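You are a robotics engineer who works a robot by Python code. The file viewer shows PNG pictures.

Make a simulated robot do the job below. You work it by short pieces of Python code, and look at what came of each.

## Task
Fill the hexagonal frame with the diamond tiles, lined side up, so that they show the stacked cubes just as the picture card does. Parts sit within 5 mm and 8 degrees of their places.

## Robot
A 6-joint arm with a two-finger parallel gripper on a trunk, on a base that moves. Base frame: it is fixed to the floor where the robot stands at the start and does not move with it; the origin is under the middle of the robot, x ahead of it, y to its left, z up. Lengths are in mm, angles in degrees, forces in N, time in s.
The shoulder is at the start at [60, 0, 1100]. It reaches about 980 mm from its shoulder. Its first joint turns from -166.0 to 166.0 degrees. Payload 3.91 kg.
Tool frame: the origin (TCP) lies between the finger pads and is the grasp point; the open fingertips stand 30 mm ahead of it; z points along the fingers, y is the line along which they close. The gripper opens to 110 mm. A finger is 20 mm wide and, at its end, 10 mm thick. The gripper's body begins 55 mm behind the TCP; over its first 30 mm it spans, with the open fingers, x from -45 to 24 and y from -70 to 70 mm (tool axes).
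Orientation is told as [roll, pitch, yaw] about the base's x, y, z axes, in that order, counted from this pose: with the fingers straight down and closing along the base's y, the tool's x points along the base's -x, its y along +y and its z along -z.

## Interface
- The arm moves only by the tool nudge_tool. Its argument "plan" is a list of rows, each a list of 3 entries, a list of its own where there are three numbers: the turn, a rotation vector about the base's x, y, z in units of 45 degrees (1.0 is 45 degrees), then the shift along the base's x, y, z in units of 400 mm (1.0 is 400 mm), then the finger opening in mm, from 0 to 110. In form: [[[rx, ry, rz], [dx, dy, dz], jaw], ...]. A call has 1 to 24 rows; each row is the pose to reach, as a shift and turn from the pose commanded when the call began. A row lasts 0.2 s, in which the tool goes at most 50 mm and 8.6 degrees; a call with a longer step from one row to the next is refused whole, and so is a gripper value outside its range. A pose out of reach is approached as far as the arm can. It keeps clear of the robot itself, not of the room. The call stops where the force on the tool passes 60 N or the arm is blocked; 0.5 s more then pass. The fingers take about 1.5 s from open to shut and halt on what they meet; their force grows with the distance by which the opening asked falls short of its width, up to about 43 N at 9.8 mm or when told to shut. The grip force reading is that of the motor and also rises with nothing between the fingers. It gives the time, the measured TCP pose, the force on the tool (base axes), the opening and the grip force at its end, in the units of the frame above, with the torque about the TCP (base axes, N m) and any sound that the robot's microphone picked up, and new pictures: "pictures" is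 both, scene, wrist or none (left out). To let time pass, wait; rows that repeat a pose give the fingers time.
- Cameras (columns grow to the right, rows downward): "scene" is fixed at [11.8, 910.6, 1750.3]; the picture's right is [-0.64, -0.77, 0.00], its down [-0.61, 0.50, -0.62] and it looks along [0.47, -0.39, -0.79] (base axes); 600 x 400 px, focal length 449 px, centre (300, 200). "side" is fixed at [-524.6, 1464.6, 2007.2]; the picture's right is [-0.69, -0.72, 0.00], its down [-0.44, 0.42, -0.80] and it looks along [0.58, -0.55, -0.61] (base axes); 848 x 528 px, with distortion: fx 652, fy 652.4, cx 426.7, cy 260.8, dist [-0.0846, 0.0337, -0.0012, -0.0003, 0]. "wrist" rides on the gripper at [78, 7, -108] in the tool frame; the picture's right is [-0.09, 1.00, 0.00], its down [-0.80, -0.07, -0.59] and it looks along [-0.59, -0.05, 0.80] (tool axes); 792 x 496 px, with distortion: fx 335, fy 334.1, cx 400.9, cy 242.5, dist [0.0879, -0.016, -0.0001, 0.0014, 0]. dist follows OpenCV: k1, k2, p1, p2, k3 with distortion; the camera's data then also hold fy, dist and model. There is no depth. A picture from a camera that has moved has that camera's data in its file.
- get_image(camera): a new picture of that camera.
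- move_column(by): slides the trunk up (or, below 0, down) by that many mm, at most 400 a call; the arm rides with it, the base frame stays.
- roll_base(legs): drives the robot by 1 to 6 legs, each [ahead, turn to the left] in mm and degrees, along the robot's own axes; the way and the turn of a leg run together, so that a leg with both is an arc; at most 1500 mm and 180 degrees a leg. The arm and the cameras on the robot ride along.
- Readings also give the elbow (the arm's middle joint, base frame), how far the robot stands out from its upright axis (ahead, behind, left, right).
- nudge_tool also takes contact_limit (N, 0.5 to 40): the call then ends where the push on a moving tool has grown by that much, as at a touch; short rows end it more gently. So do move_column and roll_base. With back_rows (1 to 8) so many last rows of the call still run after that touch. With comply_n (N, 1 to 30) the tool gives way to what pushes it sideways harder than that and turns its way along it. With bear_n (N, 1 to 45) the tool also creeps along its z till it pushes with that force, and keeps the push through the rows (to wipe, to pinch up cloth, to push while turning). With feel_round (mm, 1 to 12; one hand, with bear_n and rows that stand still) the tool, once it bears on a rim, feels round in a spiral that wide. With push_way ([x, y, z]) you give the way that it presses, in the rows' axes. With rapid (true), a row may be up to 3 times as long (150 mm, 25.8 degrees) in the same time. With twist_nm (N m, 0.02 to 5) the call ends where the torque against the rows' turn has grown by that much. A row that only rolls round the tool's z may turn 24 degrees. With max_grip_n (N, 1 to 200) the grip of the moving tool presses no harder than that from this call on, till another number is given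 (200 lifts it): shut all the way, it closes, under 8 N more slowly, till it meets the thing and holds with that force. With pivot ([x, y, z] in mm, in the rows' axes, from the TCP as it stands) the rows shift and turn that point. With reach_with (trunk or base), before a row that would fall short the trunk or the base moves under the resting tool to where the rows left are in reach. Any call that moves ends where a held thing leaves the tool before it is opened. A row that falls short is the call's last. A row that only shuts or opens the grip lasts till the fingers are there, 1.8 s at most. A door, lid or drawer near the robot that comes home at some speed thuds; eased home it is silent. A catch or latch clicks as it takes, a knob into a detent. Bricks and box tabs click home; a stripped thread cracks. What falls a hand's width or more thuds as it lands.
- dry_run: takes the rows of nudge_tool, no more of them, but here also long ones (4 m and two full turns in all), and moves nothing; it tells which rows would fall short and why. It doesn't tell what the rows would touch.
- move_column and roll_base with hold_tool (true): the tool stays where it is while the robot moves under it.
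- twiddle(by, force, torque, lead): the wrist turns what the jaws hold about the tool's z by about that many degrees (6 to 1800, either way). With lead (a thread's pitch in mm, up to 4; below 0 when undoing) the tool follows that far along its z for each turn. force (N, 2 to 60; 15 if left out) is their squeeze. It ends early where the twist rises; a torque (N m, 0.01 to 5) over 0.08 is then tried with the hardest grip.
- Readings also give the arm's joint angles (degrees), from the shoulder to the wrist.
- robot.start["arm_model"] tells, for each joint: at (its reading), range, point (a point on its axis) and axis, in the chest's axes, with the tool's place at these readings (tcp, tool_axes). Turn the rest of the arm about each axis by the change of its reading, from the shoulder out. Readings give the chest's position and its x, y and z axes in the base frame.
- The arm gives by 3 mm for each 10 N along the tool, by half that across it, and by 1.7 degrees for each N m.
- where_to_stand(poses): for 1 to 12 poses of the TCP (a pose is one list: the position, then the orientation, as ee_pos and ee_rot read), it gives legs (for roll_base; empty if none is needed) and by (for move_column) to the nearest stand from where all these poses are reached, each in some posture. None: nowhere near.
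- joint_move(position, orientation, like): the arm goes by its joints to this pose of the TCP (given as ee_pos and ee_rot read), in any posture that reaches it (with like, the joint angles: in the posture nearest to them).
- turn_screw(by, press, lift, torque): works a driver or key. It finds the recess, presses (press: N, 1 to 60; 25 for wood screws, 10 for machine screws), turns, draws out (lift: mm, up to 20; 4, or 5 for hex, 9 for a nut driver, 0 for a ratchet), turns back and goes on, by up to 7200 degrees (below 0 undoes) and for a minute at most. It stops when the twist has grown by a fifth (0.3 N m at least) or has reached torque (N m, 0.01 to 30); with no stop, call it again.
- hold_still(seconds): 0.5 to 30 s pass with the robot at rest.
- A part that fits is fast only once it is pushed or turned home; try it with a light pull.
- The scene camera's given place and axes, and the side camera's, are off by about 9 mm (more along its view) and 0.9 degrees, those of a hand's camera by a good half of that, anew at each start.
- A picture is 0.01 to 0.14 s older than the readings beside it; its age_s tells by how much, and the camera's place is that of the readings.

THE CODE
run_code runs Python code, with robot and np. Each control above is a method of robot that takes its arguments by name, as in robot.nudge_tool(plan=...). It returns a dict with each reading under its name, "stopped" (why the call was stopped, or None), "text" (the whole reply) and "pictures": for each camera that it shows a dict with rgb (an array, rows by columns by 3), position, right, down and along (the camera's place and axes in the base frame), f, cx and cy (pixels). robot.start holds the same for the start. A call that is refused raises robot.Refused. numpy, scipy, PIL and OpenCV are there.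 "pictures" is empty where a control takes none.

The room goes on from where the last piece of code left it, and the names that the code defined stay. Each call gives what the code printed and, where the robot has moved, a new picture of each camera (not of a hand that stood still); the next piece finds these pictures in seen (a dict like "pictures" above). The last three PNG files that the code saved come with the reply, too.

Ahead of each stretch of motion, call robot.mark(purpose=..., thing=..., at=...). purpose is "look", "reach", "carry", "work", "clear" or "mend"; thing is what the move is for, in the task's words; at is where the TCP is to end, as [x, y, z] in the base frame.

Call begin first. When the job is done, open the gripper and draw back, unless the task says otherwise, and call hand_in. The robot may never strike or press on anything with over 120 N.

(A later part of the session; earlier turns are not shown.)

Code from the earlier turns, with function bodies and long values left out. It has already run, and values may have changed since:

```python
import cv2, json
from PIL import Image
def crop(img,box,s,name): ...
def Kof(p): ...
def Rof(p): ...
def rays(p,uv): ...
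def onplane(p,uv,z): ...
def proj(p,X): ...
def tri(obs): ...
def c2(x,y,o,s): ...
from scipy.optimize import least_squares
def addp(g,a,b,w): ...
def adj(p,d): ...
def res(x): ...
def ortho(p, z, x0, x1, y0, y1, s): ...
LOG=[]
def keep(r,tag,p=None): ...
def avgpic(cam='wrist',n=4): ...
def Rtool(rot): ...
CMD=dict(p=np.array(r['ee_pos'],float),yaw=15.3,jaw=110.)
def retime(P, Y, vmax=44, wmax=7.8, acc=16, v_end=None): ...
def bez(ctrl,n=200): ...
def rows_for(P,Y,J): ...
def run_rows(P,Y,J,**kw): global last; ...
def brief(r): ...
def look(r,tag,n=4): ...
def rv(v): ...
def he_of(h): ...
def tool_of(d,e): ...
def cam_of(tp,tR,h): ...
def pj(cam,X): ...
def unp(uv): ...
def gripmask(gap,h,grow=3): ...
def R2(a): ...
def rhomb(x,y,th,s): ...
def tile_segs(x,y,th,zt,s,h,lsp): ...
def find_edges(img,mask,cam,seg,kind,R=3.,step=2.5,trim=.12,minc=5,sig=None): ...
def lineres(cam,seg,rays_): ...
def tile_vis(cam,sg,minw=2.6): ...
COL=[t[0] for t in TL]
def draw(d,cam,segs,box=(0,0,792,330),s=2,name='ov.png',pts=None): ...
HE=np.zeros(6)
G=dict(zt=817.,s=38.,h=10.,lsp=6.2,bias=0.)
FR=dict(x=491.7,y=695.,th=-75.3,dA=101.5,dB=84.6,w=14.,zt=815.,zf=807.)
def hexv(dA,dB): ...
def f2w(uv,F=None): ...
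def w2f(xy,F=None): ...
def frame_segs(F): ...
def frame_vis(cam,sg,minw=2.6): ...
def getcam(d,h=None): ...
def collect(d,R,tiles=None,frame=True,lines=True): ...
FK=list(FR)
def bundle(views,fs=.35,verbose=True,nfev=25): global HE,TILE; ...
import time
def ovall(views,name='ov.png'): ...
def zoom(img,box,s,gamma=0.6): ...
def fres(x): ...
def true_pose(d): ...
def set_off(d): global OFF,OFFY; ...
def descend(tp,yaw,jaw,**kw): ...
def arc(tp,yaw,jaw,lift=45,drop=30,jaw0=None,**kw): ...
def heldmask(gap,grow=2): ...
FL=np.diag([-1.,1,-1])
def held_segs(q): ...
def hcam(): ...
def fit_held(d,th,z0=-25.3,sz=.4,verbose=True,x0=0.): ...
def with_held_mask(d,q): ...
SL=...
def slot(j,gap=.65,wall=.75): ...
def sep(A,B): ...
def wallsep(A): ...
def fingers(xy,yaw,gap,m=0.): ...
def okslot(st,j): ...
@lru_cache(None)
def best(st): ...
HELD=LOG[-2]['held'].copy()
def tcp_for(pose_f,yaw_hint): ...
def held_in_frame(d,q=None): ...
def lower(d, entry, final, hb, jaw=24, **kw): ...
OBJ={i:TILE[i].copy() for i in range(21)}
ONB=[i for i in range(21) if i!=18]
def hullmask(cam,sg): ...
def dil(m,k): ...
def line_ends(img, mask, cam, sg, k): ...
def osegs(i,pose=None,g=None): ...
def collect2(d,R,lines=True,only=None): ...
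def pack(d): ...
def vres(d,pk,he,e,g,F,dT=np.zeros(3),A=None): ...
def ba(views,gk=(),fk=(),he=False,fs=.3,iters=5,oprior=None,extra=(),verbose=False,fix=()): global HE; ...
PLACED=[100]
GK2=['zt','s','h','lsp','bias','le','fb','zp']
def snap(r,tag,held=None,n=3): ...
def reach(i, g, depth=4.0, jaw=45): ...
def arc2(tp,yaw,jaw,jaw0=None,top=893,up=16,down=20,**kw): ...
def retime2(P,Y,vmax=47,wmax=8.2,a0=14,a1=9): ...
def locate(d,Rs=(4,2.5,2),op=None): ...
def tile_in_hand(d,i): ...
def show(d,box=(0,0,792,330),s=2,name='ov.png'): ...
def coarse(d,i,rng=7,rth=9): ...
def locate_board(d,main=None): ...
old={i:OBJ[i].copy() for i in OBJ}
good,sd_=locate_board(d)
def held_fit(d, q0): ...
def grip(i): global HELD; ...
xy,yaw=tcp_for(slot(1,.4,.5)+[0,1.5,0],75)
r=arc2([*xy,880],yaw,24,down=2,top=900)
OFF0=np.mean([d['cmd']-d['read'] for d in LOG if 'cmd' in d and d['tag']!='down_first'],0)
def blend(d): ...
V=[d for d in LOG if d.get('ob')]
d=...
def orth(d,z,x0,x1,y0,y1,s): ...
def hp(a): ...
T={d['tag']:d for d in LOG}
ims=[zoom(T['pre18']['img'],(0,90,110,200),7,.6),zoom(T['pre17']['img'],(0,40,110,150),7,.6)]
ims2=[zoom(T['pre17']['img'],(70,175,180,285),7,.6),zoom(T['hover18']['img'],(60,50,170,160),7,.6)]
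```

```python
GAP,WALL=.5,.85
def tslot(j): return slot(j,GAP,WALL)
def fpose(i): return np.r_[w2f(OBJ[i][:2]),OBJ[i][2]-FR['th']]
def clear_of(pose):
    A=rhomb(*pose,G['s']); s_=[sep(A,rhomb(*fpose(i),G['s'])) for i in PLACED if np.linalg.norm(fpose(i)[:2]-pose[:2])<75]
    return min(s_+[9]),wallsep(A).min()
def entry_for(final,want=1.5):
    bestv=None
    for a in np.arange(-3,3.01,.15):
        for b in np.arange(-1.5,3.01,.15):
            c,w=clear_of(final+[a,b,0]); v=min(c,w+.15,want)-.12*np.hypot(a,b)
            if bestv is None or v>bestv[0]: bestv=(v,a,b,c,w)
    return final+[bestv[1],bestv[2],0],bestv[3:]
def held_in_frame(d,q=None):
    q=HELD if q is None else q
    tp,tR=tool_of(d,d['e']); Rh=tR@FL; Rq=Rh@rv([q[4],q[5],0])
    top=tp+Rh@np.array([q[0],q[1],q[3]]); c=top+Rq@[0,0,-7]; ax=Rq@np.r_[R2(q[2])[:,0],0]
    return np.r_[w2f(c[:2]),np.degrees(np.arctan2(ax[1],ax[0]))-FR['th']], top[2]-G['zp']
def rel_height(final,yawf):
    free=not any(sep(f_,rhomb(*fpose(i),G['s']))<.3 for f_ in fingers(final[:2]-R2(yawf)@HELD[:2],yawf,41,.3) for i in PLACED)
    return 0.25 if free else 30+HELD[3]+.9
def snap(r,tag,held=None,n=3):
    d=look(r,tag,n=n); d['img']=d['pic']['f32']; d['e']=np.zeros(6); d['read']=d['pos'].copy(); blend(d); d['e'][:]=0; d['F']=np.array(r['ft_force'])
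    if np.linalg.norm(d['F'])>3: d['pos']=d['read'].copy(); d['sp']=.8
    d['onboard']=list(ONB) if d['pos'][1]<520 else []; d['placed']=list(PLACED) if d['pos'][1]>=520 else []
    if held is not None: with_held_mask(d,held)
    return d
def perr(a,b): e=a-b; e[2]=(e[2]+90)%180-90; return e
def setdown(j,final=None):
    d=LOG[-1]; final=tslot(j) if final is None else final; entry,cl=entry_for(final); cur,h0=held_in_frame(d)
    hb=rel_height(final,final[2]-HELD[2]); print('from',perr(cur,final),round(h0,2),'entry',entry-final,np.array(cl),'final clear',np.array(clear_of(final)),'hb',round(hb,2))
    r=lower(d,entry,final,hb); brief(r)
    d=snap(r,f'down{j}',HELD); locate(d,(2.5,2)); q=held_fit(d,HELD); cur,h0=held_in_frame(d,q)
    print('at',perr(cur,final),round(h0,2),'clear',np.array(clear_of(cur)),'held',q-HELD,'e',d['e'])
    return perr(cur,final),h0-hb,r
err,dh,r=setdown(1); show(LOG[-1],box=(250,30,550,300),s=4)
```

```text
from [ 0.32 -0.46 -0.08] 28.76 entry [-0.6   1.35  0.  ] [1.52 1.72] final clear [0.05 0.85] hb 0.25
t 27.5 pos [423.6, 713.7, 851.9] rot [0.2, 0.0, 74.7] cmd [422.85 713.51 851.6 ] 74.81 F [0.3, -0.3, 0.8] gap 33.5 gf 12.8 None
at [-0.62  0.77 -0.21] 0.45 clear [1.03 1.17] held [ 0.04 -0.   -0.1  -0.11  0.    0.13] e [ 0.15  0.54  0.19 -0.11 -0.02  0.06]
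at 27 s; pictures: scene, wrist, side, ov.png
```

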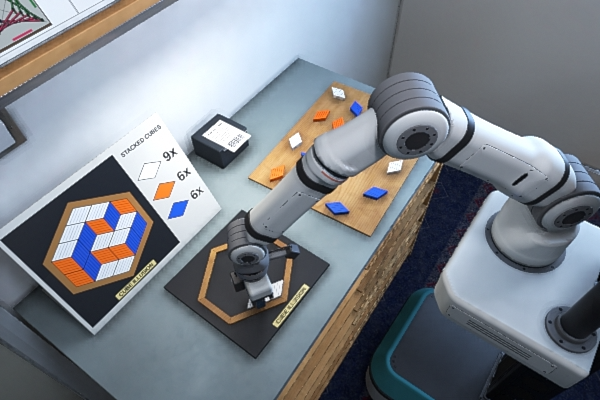

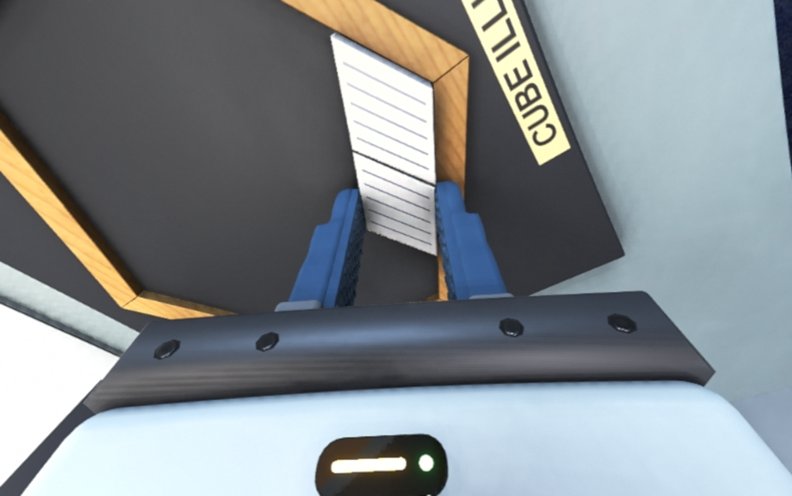

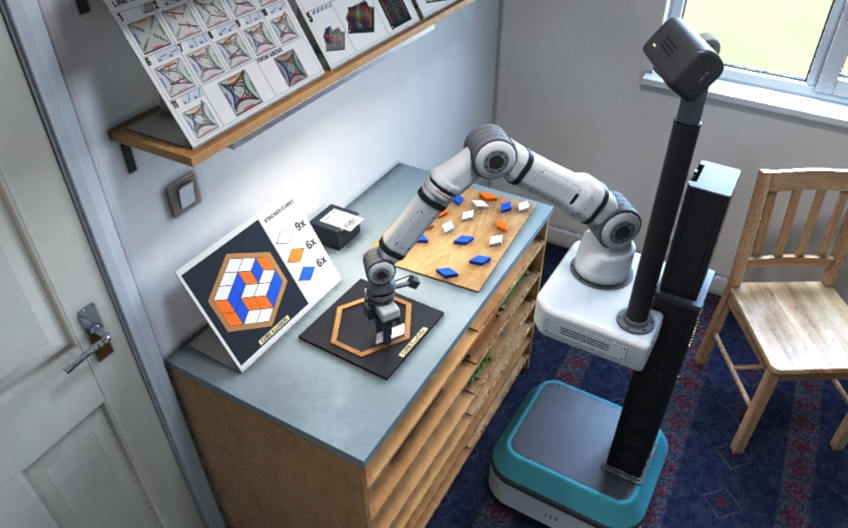

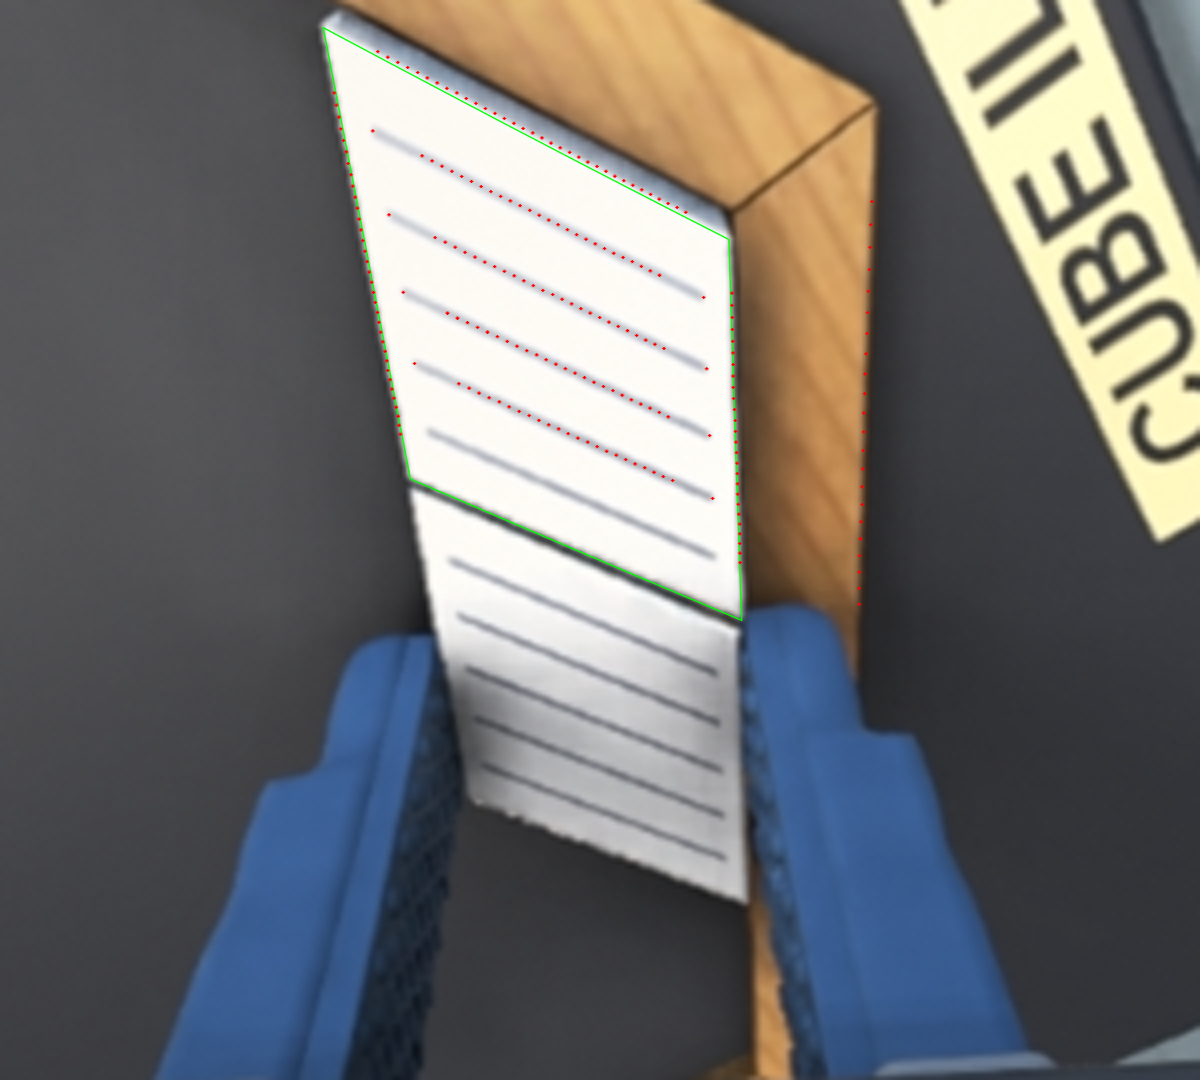

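```python
def trim(j,err,dh,gain=1.):
    p=CMD['p']+np.r_[R2(FR['th'])@(-err[:2]*gain),-dh]; y=CMD['yaw']-err[2]
    r=run_rows([p,p],[y,y],[24,24]); brief(r)
    d=snap(r,f'trim{j}',HELD); locate(d,(2.5,2)); q=held_fit(d,HELD); cur,h0=held_in_frame(d,q)
    print('at',perr(cur,tslot(j)),round(h0,2),'clear',np.array(clear_of(cur)),'held',q-HELD,'e',d['e'],'cmd-true',d['cmd']-true_pose(d)[0])
    return perr(cur,tslot(j)),h0,r
print(LOG[-1]['cmd']-true_pose(LOG[-1])[0],LOG[-2]['cmd']-true_pose(LOG[-2])[0])
err,h0,r=trim(1,err,0); print(perr(fpose(100),tslot(0)))
```

```text
[-0.28 -0.14 -0.2 ] [0.29 0.58 0.1 ]
t 27.9 pos [422.5, 711.4, 852.8] rot [0.1, 0.1, 75.3] cmd [422.27 712.71 851.6 ] 75.03 F [0.6, 2.1, 2.1] gap 33.5 gf 12.8 None
at [ 0.38 -0.24  0.17] 0.69 clear [-0.09  0.74] held [ 0.06  0.   -0.07 -0.11  0.01  0.14] e [-0.14  1.19 -0.75 -0.3  -0.05 -0.19] cmd-true [-0.09  0.12 -0.44]
[0.71 0.37 1.93]
at 28 s; pictures: scene, wrist, side
```

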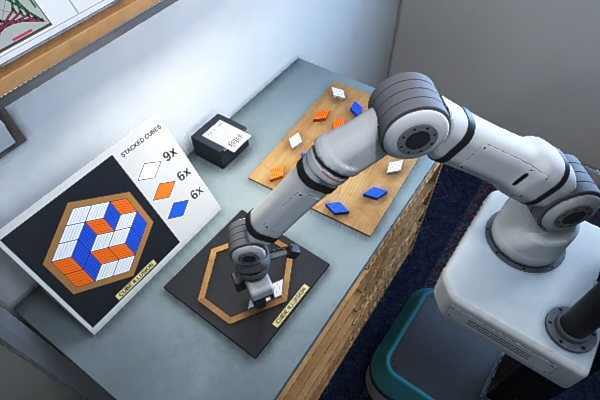

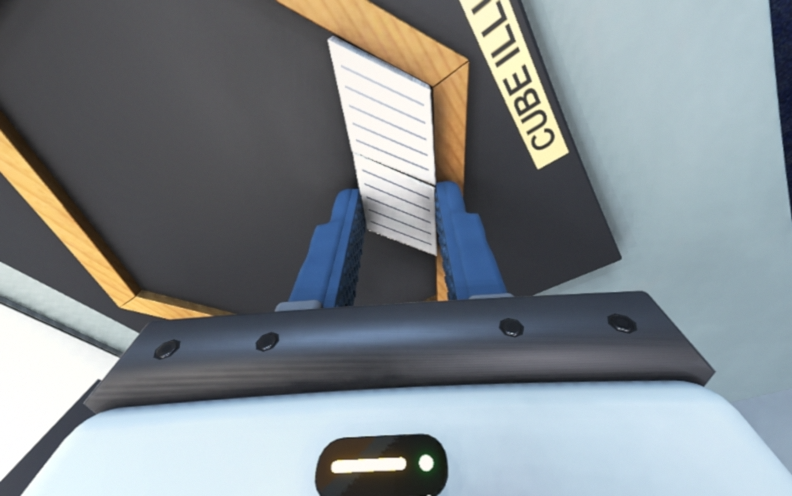

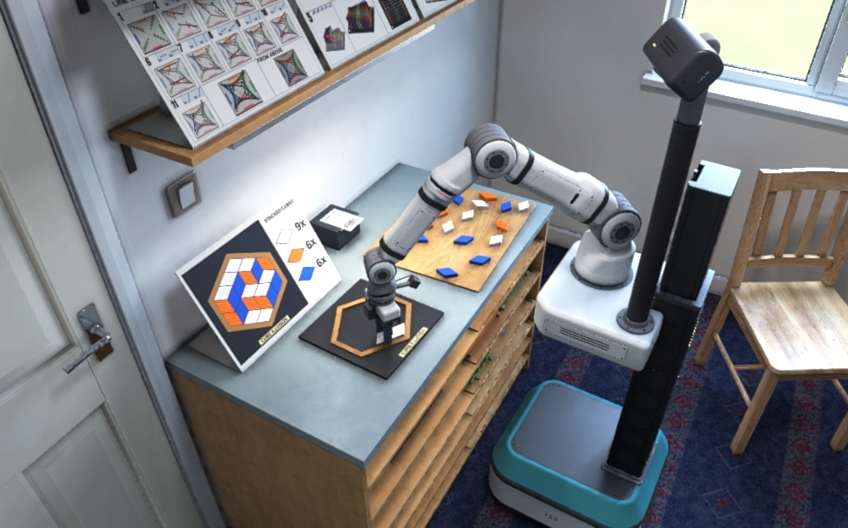

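```python
def avgpic(cam='wrist',n=4):
    time.sleep(.35)
    ps=[robot.get_image(camera=cam)['pictures'][cam] for _ in range(n)]
    p=dict(ps[-1]); A=np.array([q['rgb'].astype(np.float32) for q in ps]); p['f32']=A.mean(0); p['rgb']=np.clip(p['f32']+.5,0,255).astype(np.uint8)
    p['move']=float(np.percentile(np.abs(A[0]-A[0].mean()-A[-1]+A[-1].mean()),99.9))
    return p
NAME={'W':'white','O':'orange','B':'blue'}
def release(j):
    d=LOG[-1]; cur,h0=held_in_frame(d,d['held'])
    robot.mark(purpose='clear',thing=NAME[SL[j][0]]+' diamond tile',at=[float(a) for a in CMD['p']])
    r=run_rows([CMD['p']],[CMD['yaw']],[41]); brief(r)
    OBJ[100+j]=np.r_[f2w(cur[:2]),cur[2]+FR['th']]; PLACED.append(100+j)
    d=snap(r,f'rel{j}'); d['mask']=heldmask(d['gap'])|(gripmask(d['gap'],HE)*(np.abs(np.arange(792)-397)>48)[None]).astype(np.uint8)
    locate(d,(3,2.5,2),op=(1,1,2)); set_off(d)
    rr=d['res'][pack(d)[0]==100+j]
    print('placed',j,perr(fpose(100+j),tslot(j)),'fit',len(rr),np.median(np.abs(rr)).round(2),'move',round(d['pic']['move'],1))
    return d
def status():
    print(' '.join(f"{i-100}:{perr(fpose(i),tslot(i-100)).round(1).tolist()}" for i in PLACED))
d=release(1); status(); show(d,box=(250,30,550,300),s=4,name='ov0.png')
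for i in ONB: print(i,COL[i],OBJ[i])
```

```text
t 28.7 pos [422.0, 712.2, 850.4] rot [0.1, 0.1, 75.3] cmd [422.27 712.71 851.6 ] 75.03 F [0.1, -0.3, 1.0] gap 41.4 gf 0.0 None
placed 1 [-0.02 -0.03  0.88] fit 172 0.05 move 6.1
0:[1.4, 0.8, 2.7] 1:[-0.0, -0.0, 0.9]
0 W [850.59  88.63 -13.  ]
1 B [759.05  95.81 -40.  ]
2 O [694.77  12.25  19.27]
3 W [680.34  68.77  12.79]
4 B [611.08  15.84 -74.3 ]
5 W [571.95 -26.57 -73.35]
6 O [801.47 203.61 -88.8 ]
7 O [737.03 191.4  -62.89]
8 W [662.74 147.29 -80.23]
9 O [549.63 107.28 -22.37]
10 W [764.42 335.81 -53.98]
11 O [716.53 275.51 -68.67]
12 W [659.94 240.69 -61.06]
13 B [683.83 345.91  14.47]
14 B [579.46 253.22  64.6 ]
15 W [508.04 183.63 -85.77]
16 O [698.51 451.73 -73.11]
19 B [475.8  291.56  58.41]
20 B [502.28 404.18  27.66]
at 29 s; pictures: scene, wrist, side, ov0.png
```

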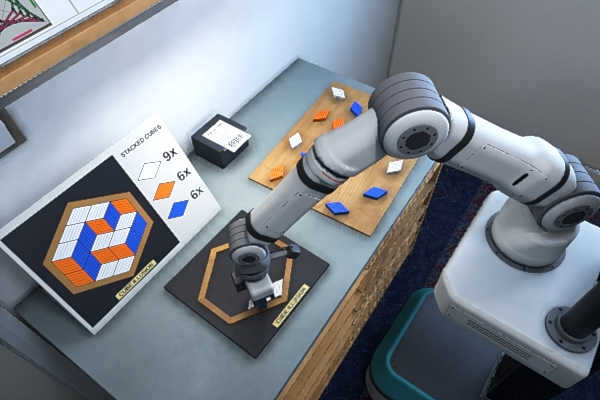

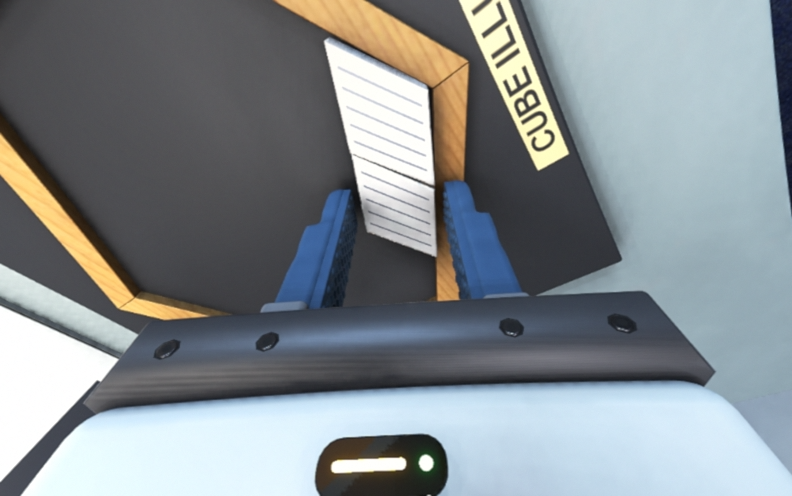

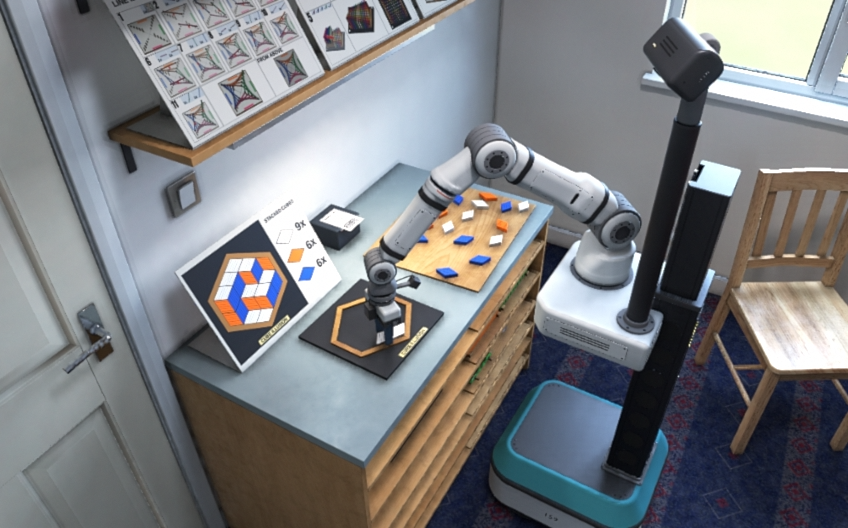

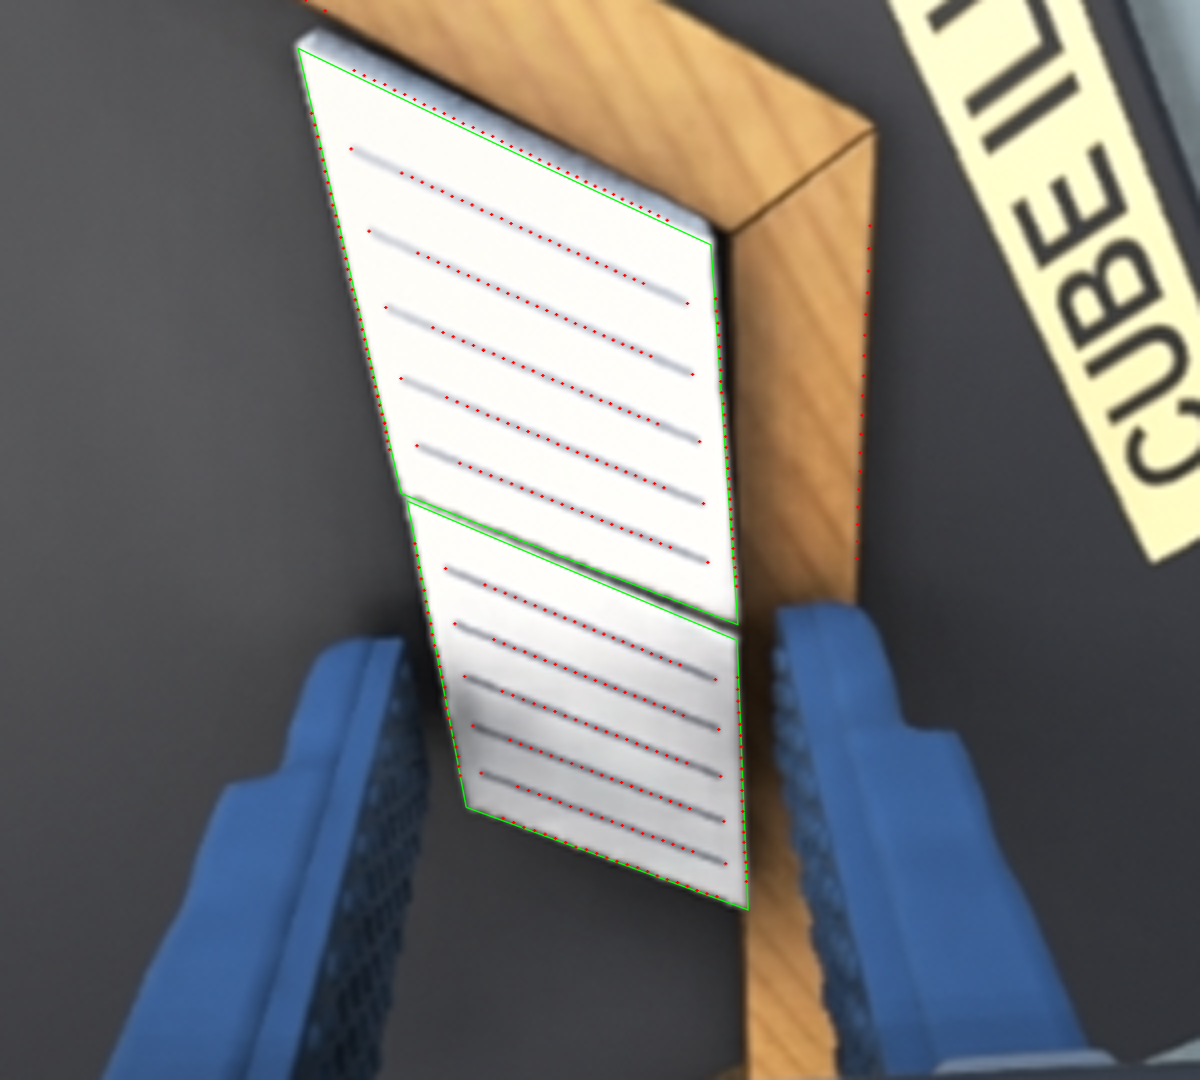

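```python
def rel_height(final,yawf):
    free=not any(sep(f_,rhomb(*fpose(i),G['s']))<2.5 for f_ in fingers(final[:2]-R2(yawf)@HELD[:2],yawf,41,.3) for i in PLACED)
    return 0.6 if free else 30+HELD[3]+.9
def lower(d,entry,final,hb,jaw=24,over=.3,**kw):
    cur,h0=held_in_frame(d); Rf=R2(FR['th']); dth=(final[2]-cur[2]+90)%180-90
    sl=final[:2]-entry[:2]; n=np.linalg.norm(sl); fin=final[:2]+(sl/n*min(over,n*.3) if n>1e-6 else 0)
    e=CMD['p']+np.r_[Rf@(entry[:2]-cur[:2]),0]; f_=CMD['p']+np.r_[Rf@(fin-cur[:2]),hb-h0]; dz=hb-h0
    P=[e+[0,0,dz*.12],e+[0,0,dz*.45],e+[0,0,dz*.8],(e*.6+f_*.4)*[1,1,0]+[0,0,f_[2]-dz*.04],f_]
    return run_rows(P,[CMD['yaw']+dth]*len(P),[jaw]*len(P),**kw)
def options(j,tiles=None,gs=(30,-30)):
    out=[]; w=f2w(tslot(j)[:2])
    for i in (tiles or ONB):
        if COL[i]!=SL[j][0]: continue
        x,y,th=OBJ[i]; az=np.degrees(np.arctan2(y-211,x-121))
        for g in gs:
            cl=min([sep(f_,rhomb(*OBJ[k],G['s'])) for f_ in fingers(OBJ[i][:2],th-g,45) for k in ONB if k!=i]+[50])
            for k in range(-2,3):
                yp=th-g+180*k
                if abs(yp-az)>115: continue
                for k2 in range(-2,3):
                    yq=tslot(j)[2]+FR['th']-g+180*k2
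                    if not -50<yq<140: continue
                    d1=np.linalg.norm(OBJ[i][:2]-CMD['p'][:2]); d2=np.linalg.norm(OBJ[i][:2]-w)
                    c=max(d1/47,abs(yp-CMD['yaw'])/7)+max(d2/47,abs(yp-yq)/7)+(abs(yp-CMD['yaw'])+abs(yp-yq))/25+(50 if cl<4 else 0)+(3 if yq>100 else 0)
                    out.append((round(c,1),i,g,round(yp,2),round(yq,2),round(cl,1)))
    return sorted(out)
def fetch(j,opt=None,depth=4.0):
    c,i,g,yp,yq,cl=opt or options(j)[0]; print('slot',j,SL[j],'tile',i,'g',g,'yaw',yp,'->',yq,'room',cl)
    global OFF,OFFY,CUR
    OFF=np.array([.1,.6,.1]); OFFY=-.15; CUR=(j,i,yq)
    tp=[*OBJ[i][:2],G['zt']+30-depth]
    robot.mark(purpose='reach',thing=NAME[COL[i]]+' diamond tile',at=[float(a) for a in tp])
    r=arc2(tp,yp,45,jaw0=CMD['jaw']); brief(r); assert r['stopped'] is None and np.linalg.norm(r['ft_force'])<3
    d=snap(r,f'pre{i}'); good,sd_=locate_board(d); assert i in good
    pk=pack(d); nl=int(((pk[0]==i)&(pk[1]>=8)).sum()); q=tile_in_hand(d,i)
    print('in hand',q,'e',d['e'],'line points',nl,'res',np.median(np.abs(d['res'][(pk[0]==i)&(pk[1]>=8)])).round(2),'seen',good)
    assert nl>60
    return d
def carry(hov=19.5):
    global OFF,OFFY
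    j,i,yq=CUR; grip(i)
    OFF=np.array([.1,.5,.3]); OFFY=-.15
    entry,cl=entry_for(tslot(j)); xy,yaw=tcp_for(entry,yq); z=G['zp']-HELD[3]
    robot.mark(purpose='carry',thing=NAME[COL[i]]+' diamond tile',at=[float(xy[0]),float(xy[1]),float(z+4)])
    r=arc2([*xy,z+hov],yaw,24,down=3,top=897); brief(r); assert r['stopped'] is None and 31<r['finger_gap']<35
    d=snap(r,f'over{j}',HELD); locate(d); q=held_fit(d,HELD); print('held change',q-HELD,d['heldres'].round(2),'e',d['e'],'res',np.median(np.abs(d['res'])).round(2),'frame pts',int((pack(d)[0]<0).sum()))
    assert np.abs(q-HELD)[:4].max()<.6
    return d
print(options(5,gs=(30,))[:4])
d=fetch(5,options(5,gs=(30,))[0]); show(d,name='ov0.png')
d=carry(); show(d)
V=[d for d in LOG if d.get('ob') and d['tag'] not in('rel_first','over1','down1','trim1')]
for v in V:
    if v['tag'].startswith('pre'): v['ob']=[o for o in v['ob']]
sd_=ba(V,GK2,FK,True,iters=8,verbose=1); status()
```

```text
[(np.float64(19.5), 16, 30, np.float64(76.89), np.float64(14.9), 50), (np.float64(26.2), 11, 30, np.float64(81.33), np.float64(14.9), np.float64(20.5)), (np.float64(30.2), 6, 30, np.float64(61.2), np.float64(14.9), np.float64(16.1)), (np.float64(30.2), 7, 30, np.float64(87.11), np.float64(14.9), np.float64(12.1))]
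slot 5 ('O', -2.5, -0.75) tile 16 g 30 yaw 76.89 -> 14.9 room 50
t 31.9 pos [698.7, 451.9, 846.9] rot [-0.2, 0.3, 76.9] cmd [698.61 452.33 846.85] 76.74 F [0.2, 0.0, 0.5] gap 45.2 gf 0.1 None
in hand [  1.16   0.01  28.78 -25.99   0.2   -0.3 ] e [ 0.01 -0.   -0.03 -0.   -0.   -0.  ] line points 107 res 0.04 seen [16]
t 33.5 pos [699.0, 452.1, 847.1] rot [-0.2, 0.3, 76.9] cmd [698.61 452.33 846.85] 76.74 F [0.1, -0.4, -0.6] gap 33.3 gf 12.4 None
held [  1.06  -0.03  29.96 -25.8    0.27  -0.53] 0.0545594098498018
t 37.0 pos [437.8, 771.0, 870.3] rot [0.1, 0.4, 15.0] cmd [437.84 771.57 870.3 ] 14.79 F [0.7, 0.4, -0.7] gap 33.3 gf 12.5 None
held change [-0.01 -0.01  0.09  0.11  0.08 -0.05] 0.04 e [-0.46  0.61 -0.28 -0.04 -0.01  0.01] res 0.08 frame pts 372
chi 804.6 HE [ 0.77  0.82 -0.75 -0.06  0.02 -0.02]
zt=820.76(0.35) s=38.95(0.07) h=12.25(0.07) lsp=6.61(0.01) bias=0.17(0.03) le=16.46(0.03) fb=0.28(0.04) zp=824.68(0.36)
x=489.75(0.27) y=696.11(0.24) th=-75.11(0.08) dA=104.23(0.16) dB=86.97(0.14) w=13.18(0.05) zt=816.64(0.38) zf=810.72(0.39)
0:[1.2, 0.8, 2.7] 1:[-0.2, -0.0, 0.9]
at 37 s; pictures: scene, wrist, side, ov0.png, ov.png
```

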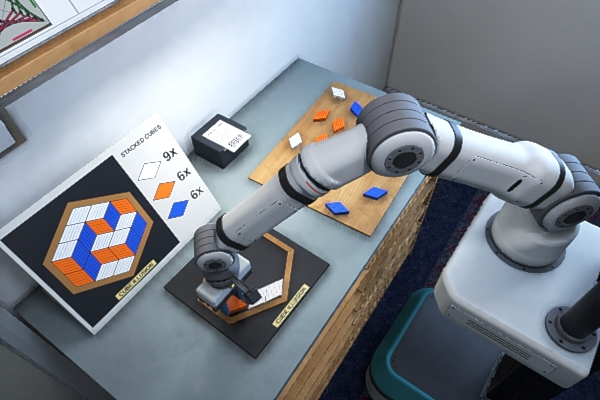

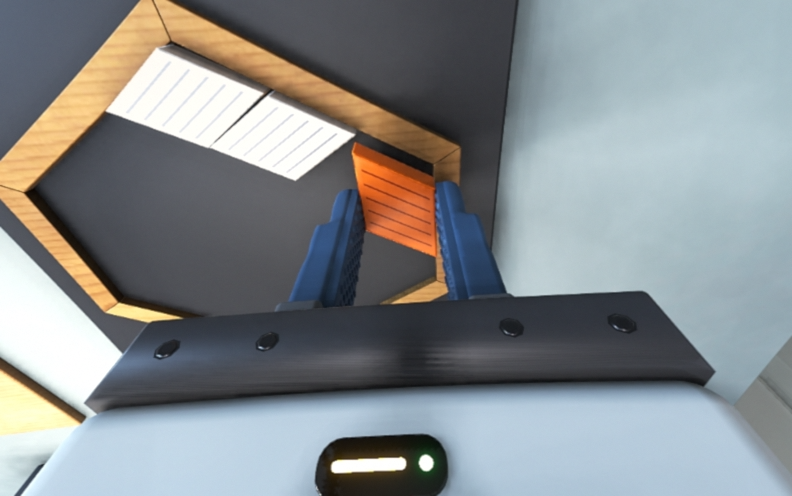

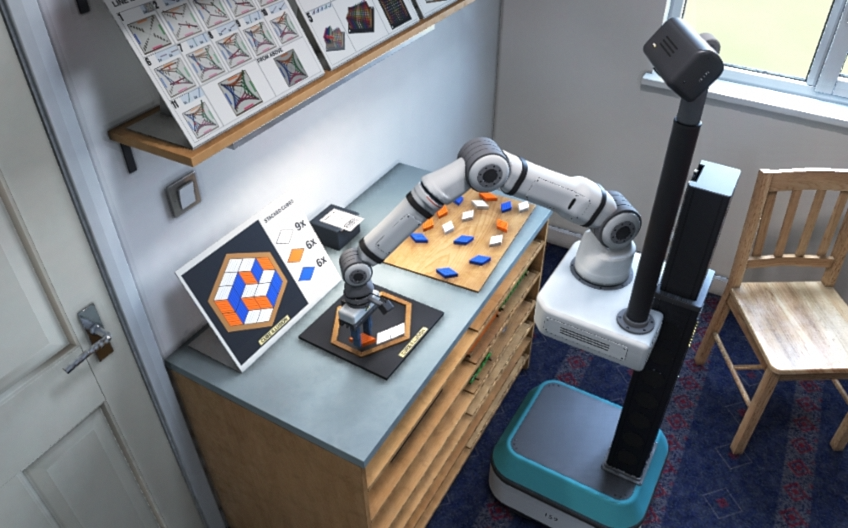

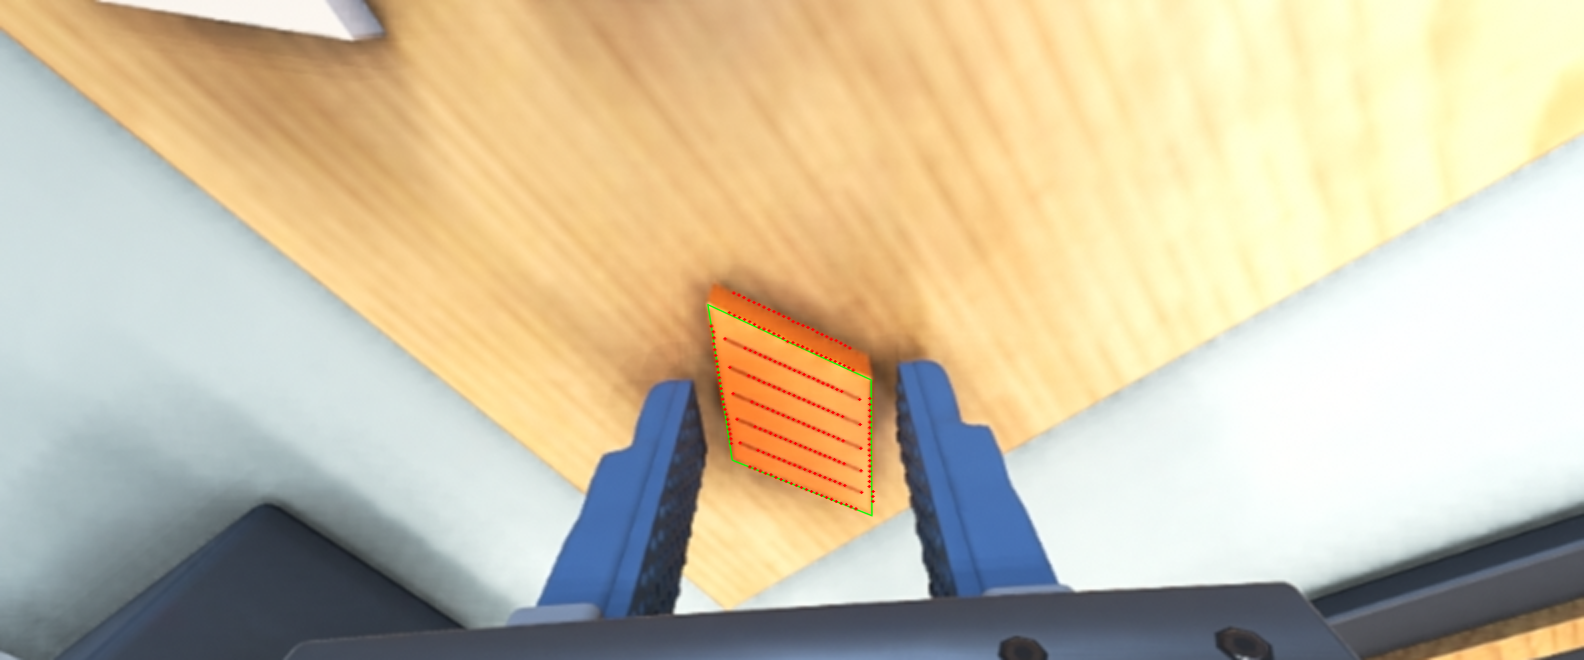

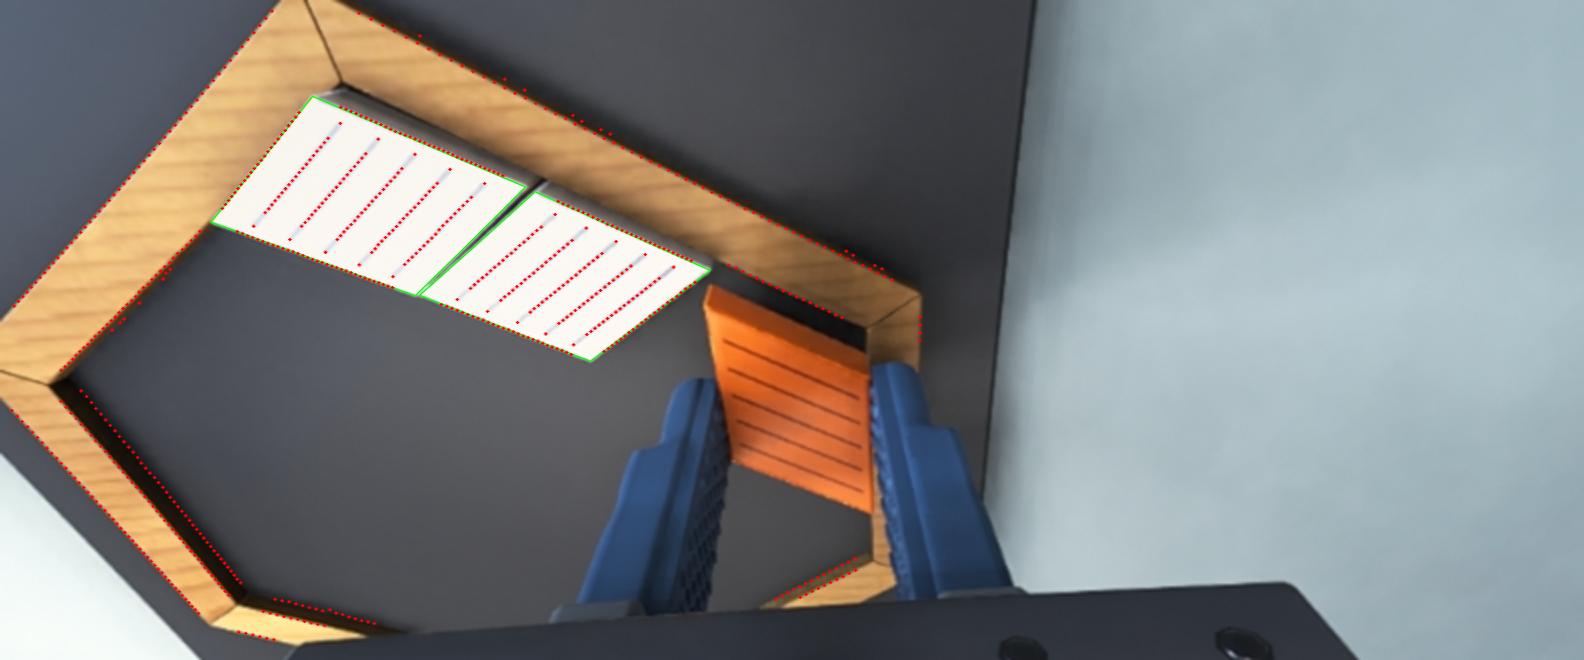

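```python
GAP,WALL=.45,.7
def place(j,tol=1.15):
    err,dh,r=setdown(j); F=np.array(r['ft_force'])
    if np.hypot(*err[:2])>tol or abs(err[2])>1.2 or dh>1.3 or np.linalg.norm(F)>4:
        print('CHECK before release'); show(LOG[-1]); return False
    d=release(j); status(); return True
if place(5):
    show(LOG[-1],name='ov0.png')
    print(options(4)[:4])
    d=fetch(4); d=carry(); show(d)
```

```text
from [-0.41  0.32  0.07] 19.46 entry [0.   0.75 0.  ] [1.5  1.35] final clear [0.85 0.7 ] hb 0.6
t 38.3 pos [437.2, 770.5, 850.7] rot [0.2, 0.3, 15.2] cmd [437.42 771.03 851.45] 14.72 F [0.6, 0.1, -0.1] gap 33.3 gf 12.5 None
at [ 0.53 -0.28  0.12] 0.79 clear [0.68 0.71] held [-0.02 -0.05 -0.    0.08 -0.02 -0.01] e [-0.22 -0.46  0.11 -0.04 -0.02 -0.15]
t 39.0 pos [437.1, 770.9, 850.9] rot [-0.3, 0.2, 14.8] cmd [437.42 771.03 851.45] 14.72 F [0.7, -0.4, 0.1] gap 41.0 gf 0.0 None
placed 5 [ 0.9  -0.31 -0.67] fit 199 0.07 move 11.0
0:[1.2, 1.0, 2.6] 1:[0.1, 0.1, 1.0] 5:[0.9, -0.3, -0.7]
[(np.float64(17.5), 20, 30, np.float64(-2.33), np.float64(-45.11), 50), (np.float64(18.5), 20, -30, np.float64(57.67), np.float64(14.89), 50), (np.float64(22.6), 13, -30, np.float64(44.47), np.float64(14.89), np.float64(9.7)), (np.float64(22.6), 13, 30, np.float64(-15.53), np.float64(-45.11), np.float64(20.2))]
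slot 4 ('B', -1.5, -0.75) tile 20 g 30 yaw -2.33 -> -45.11 room 50
t 42.3 pos [501.3, 402.7, 848.1] rot [-0.1, 0.1, -2.5] cmd [502.37 404.86 846.86] -2.48 F [-0.1, -0.1, 0.2] gap 45.2 gf 0.0 None
in hand [ -0.06  -0.29  30.3  -26.54   0.12  -0.06] e [-0.01  0.01  0.1  -0.02 -0.04 -0.  ] line points 107 res 0.03 seen [19, 20]
t 43.7 pos [501.7, 402.9, 847.6] rot [-0.1, 0.2, -2.5] cmd [502.37 404.86 846.86] -2.48 F [-0.1, -0.7, 0.8] gap 33.0 gf 12.4 None
held [ -0.02  -0.07  29.96 -26.39   0.14  -0.23] 0.056114985809661115
t 46.7 pos [449.6, 735.7, 871.0] rot [-0.1, 0.2, -45.2] cmd [450.13 736.95 870.88] -45.22 F [0.1, 0.0, -0.4] gap 33.0 gf 12.9 None
held change [ 0.06  0.06 -0.03  0.01 -0.03 -0.05] 0.04 e [-0.2   0.02  0.03 -0.   -0.07  0.1 ] res 0.08 frame pts 184
at 47 s; pictures: scene, wrist, side, ov0.png, ov.png
```

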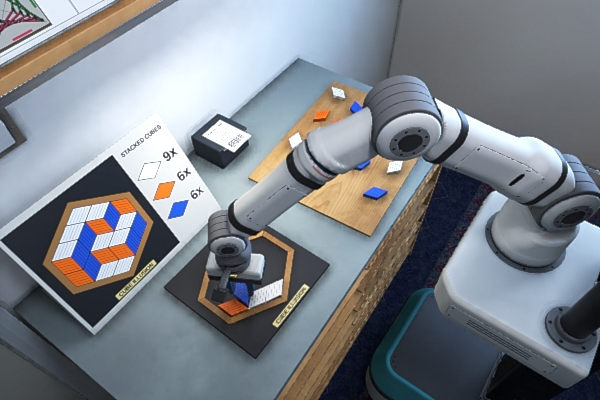

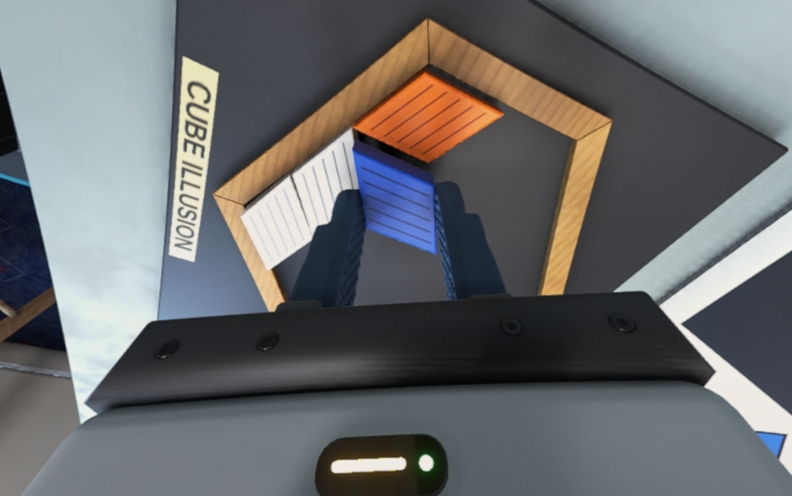

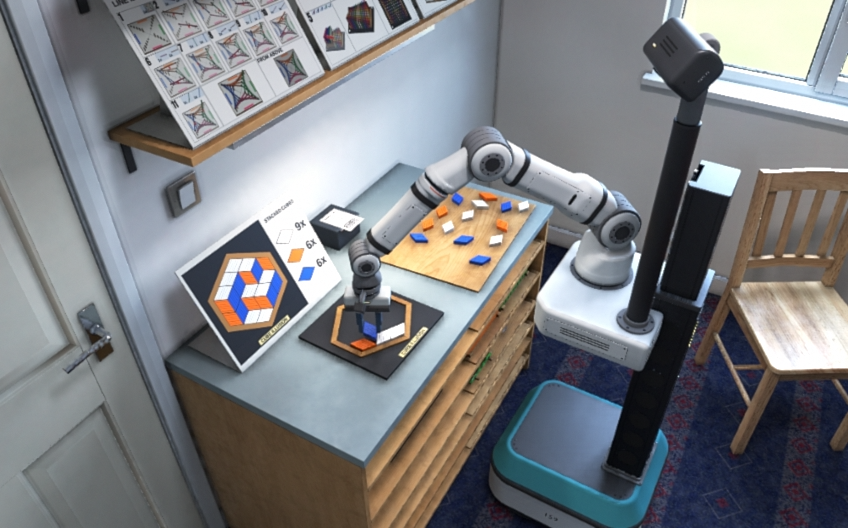

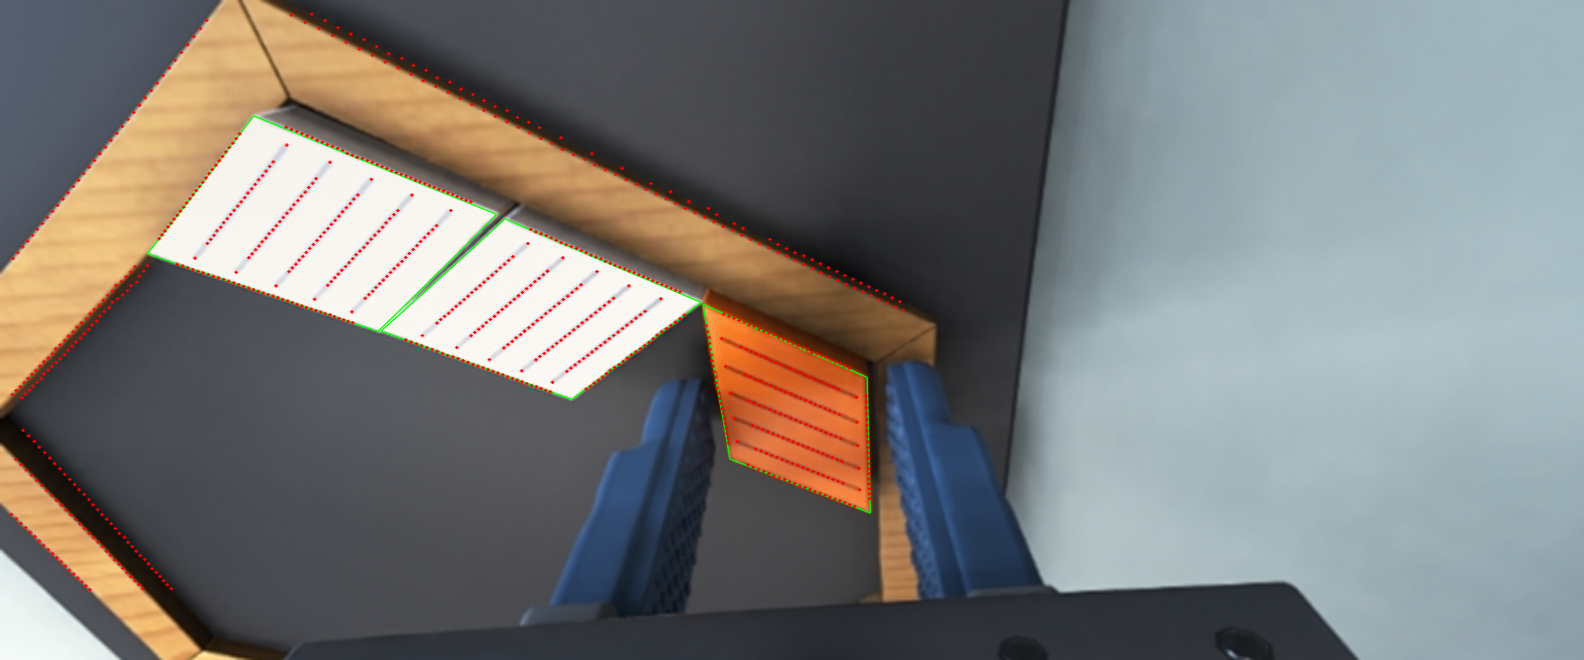

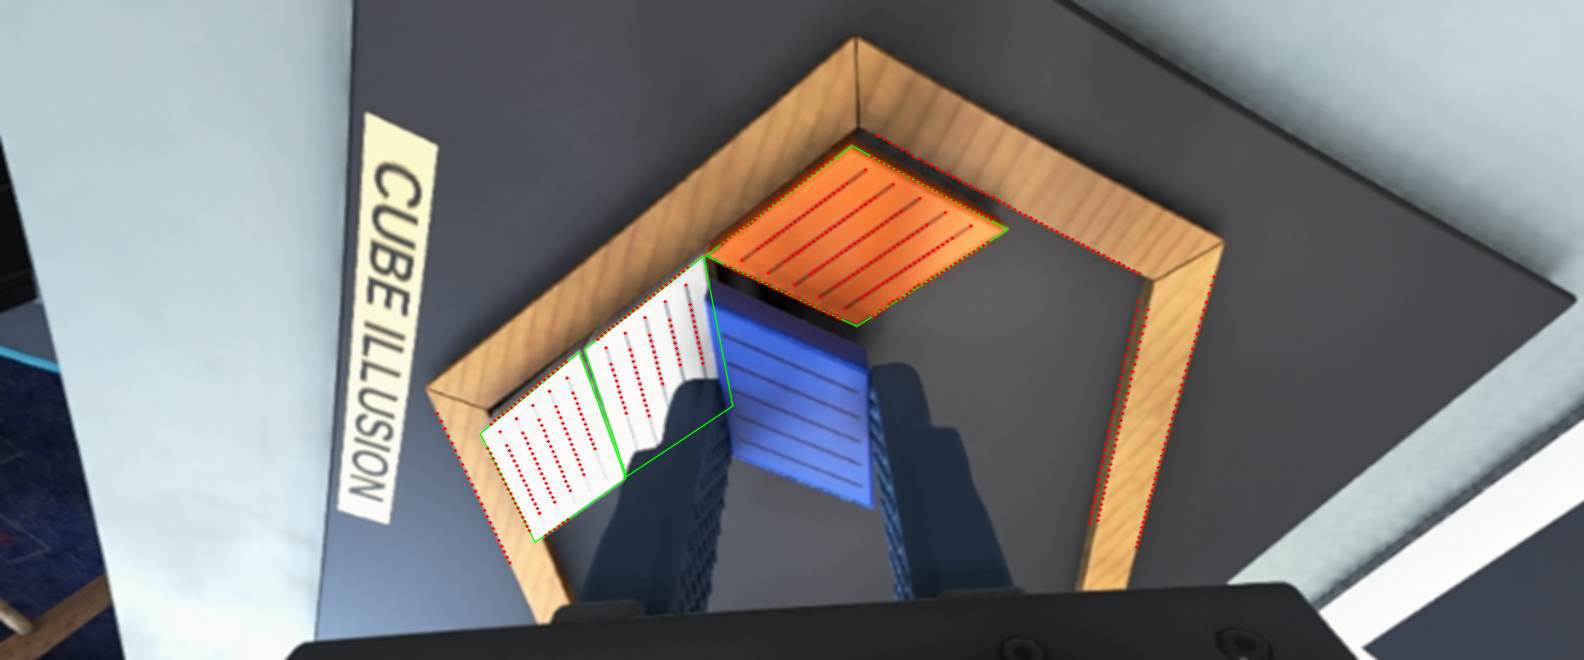

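```python
def frame_vis(cam,sg,minw=2.6):
    out=[]
    for k in list(range(6))+list(range(12,18)):
        e=sg[k,1]-sg[k,0]; nrm=np.array([e[1],-e[0],0]); m=sg[k].mean(0)
        mb=(sg[6+k].mean(0)-cam[0])@cam[1].T; wpx=abs(lineres(cam,sg[k],mb/mb[2]))
        if nrm@(cam[0]-m)<=0 or wpx<.7: out.append((k,'step',9))
        elif wpx>1.8: out.append((k,'step',max(wpx,3.5)))
    return out
locate(LOG[-1]); status()
ok=place(4); show(LOG[-1],box=(200,0,600,300),s=3.5)
```

```text
0:[1.6, 1.0, 2.8] 1:[0.4, 0.1, 1.1] 5:[1.0, -0.3, -0.5]
from [ 2.22  2.12 -0.1 ] 19.8 entry [2.25 2.7  0.  ] [1.6  4.39] final clear [-0.65  0.92] hb 4.51
t 48.0 pos [446.5, 736.9, 857.0] rot [0.0, 0.0, -45.1] cmd [447.23 738.68 855.58] -45.12 F [-0.4, 0.9, -0.1] gap 33.0 gf 12.3 None
at [-0.1  -0.25  0.06] 4.42 clear [0.34 0.66] held [-0.02 -0.01  0.03  0.08  0.01 -0.06] e [-0.24  0.22 -0.56  0.03  0.    0.07]
t 48.5 pos [446.6, 737.0, 857.0] rot [0.0, 0.0, -45.1] cmd [447.23 738.68 855.58] -45.12 F [-0.2, 0.2, 1.4] gap 41.1 gf 0.0 None
placed 4 [-0.16  0.23  0.25] fit 147 0.04 move 3.7
0:[1.5, 0.9, 2.6] 1:[0.3, -0.1, 1.1] 5:[-0.1, -0.2, 0.1] 4:[-0.2, 0.2, 0.3]
at 49 s; pictures: scene, wrist, side, ov.png
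```

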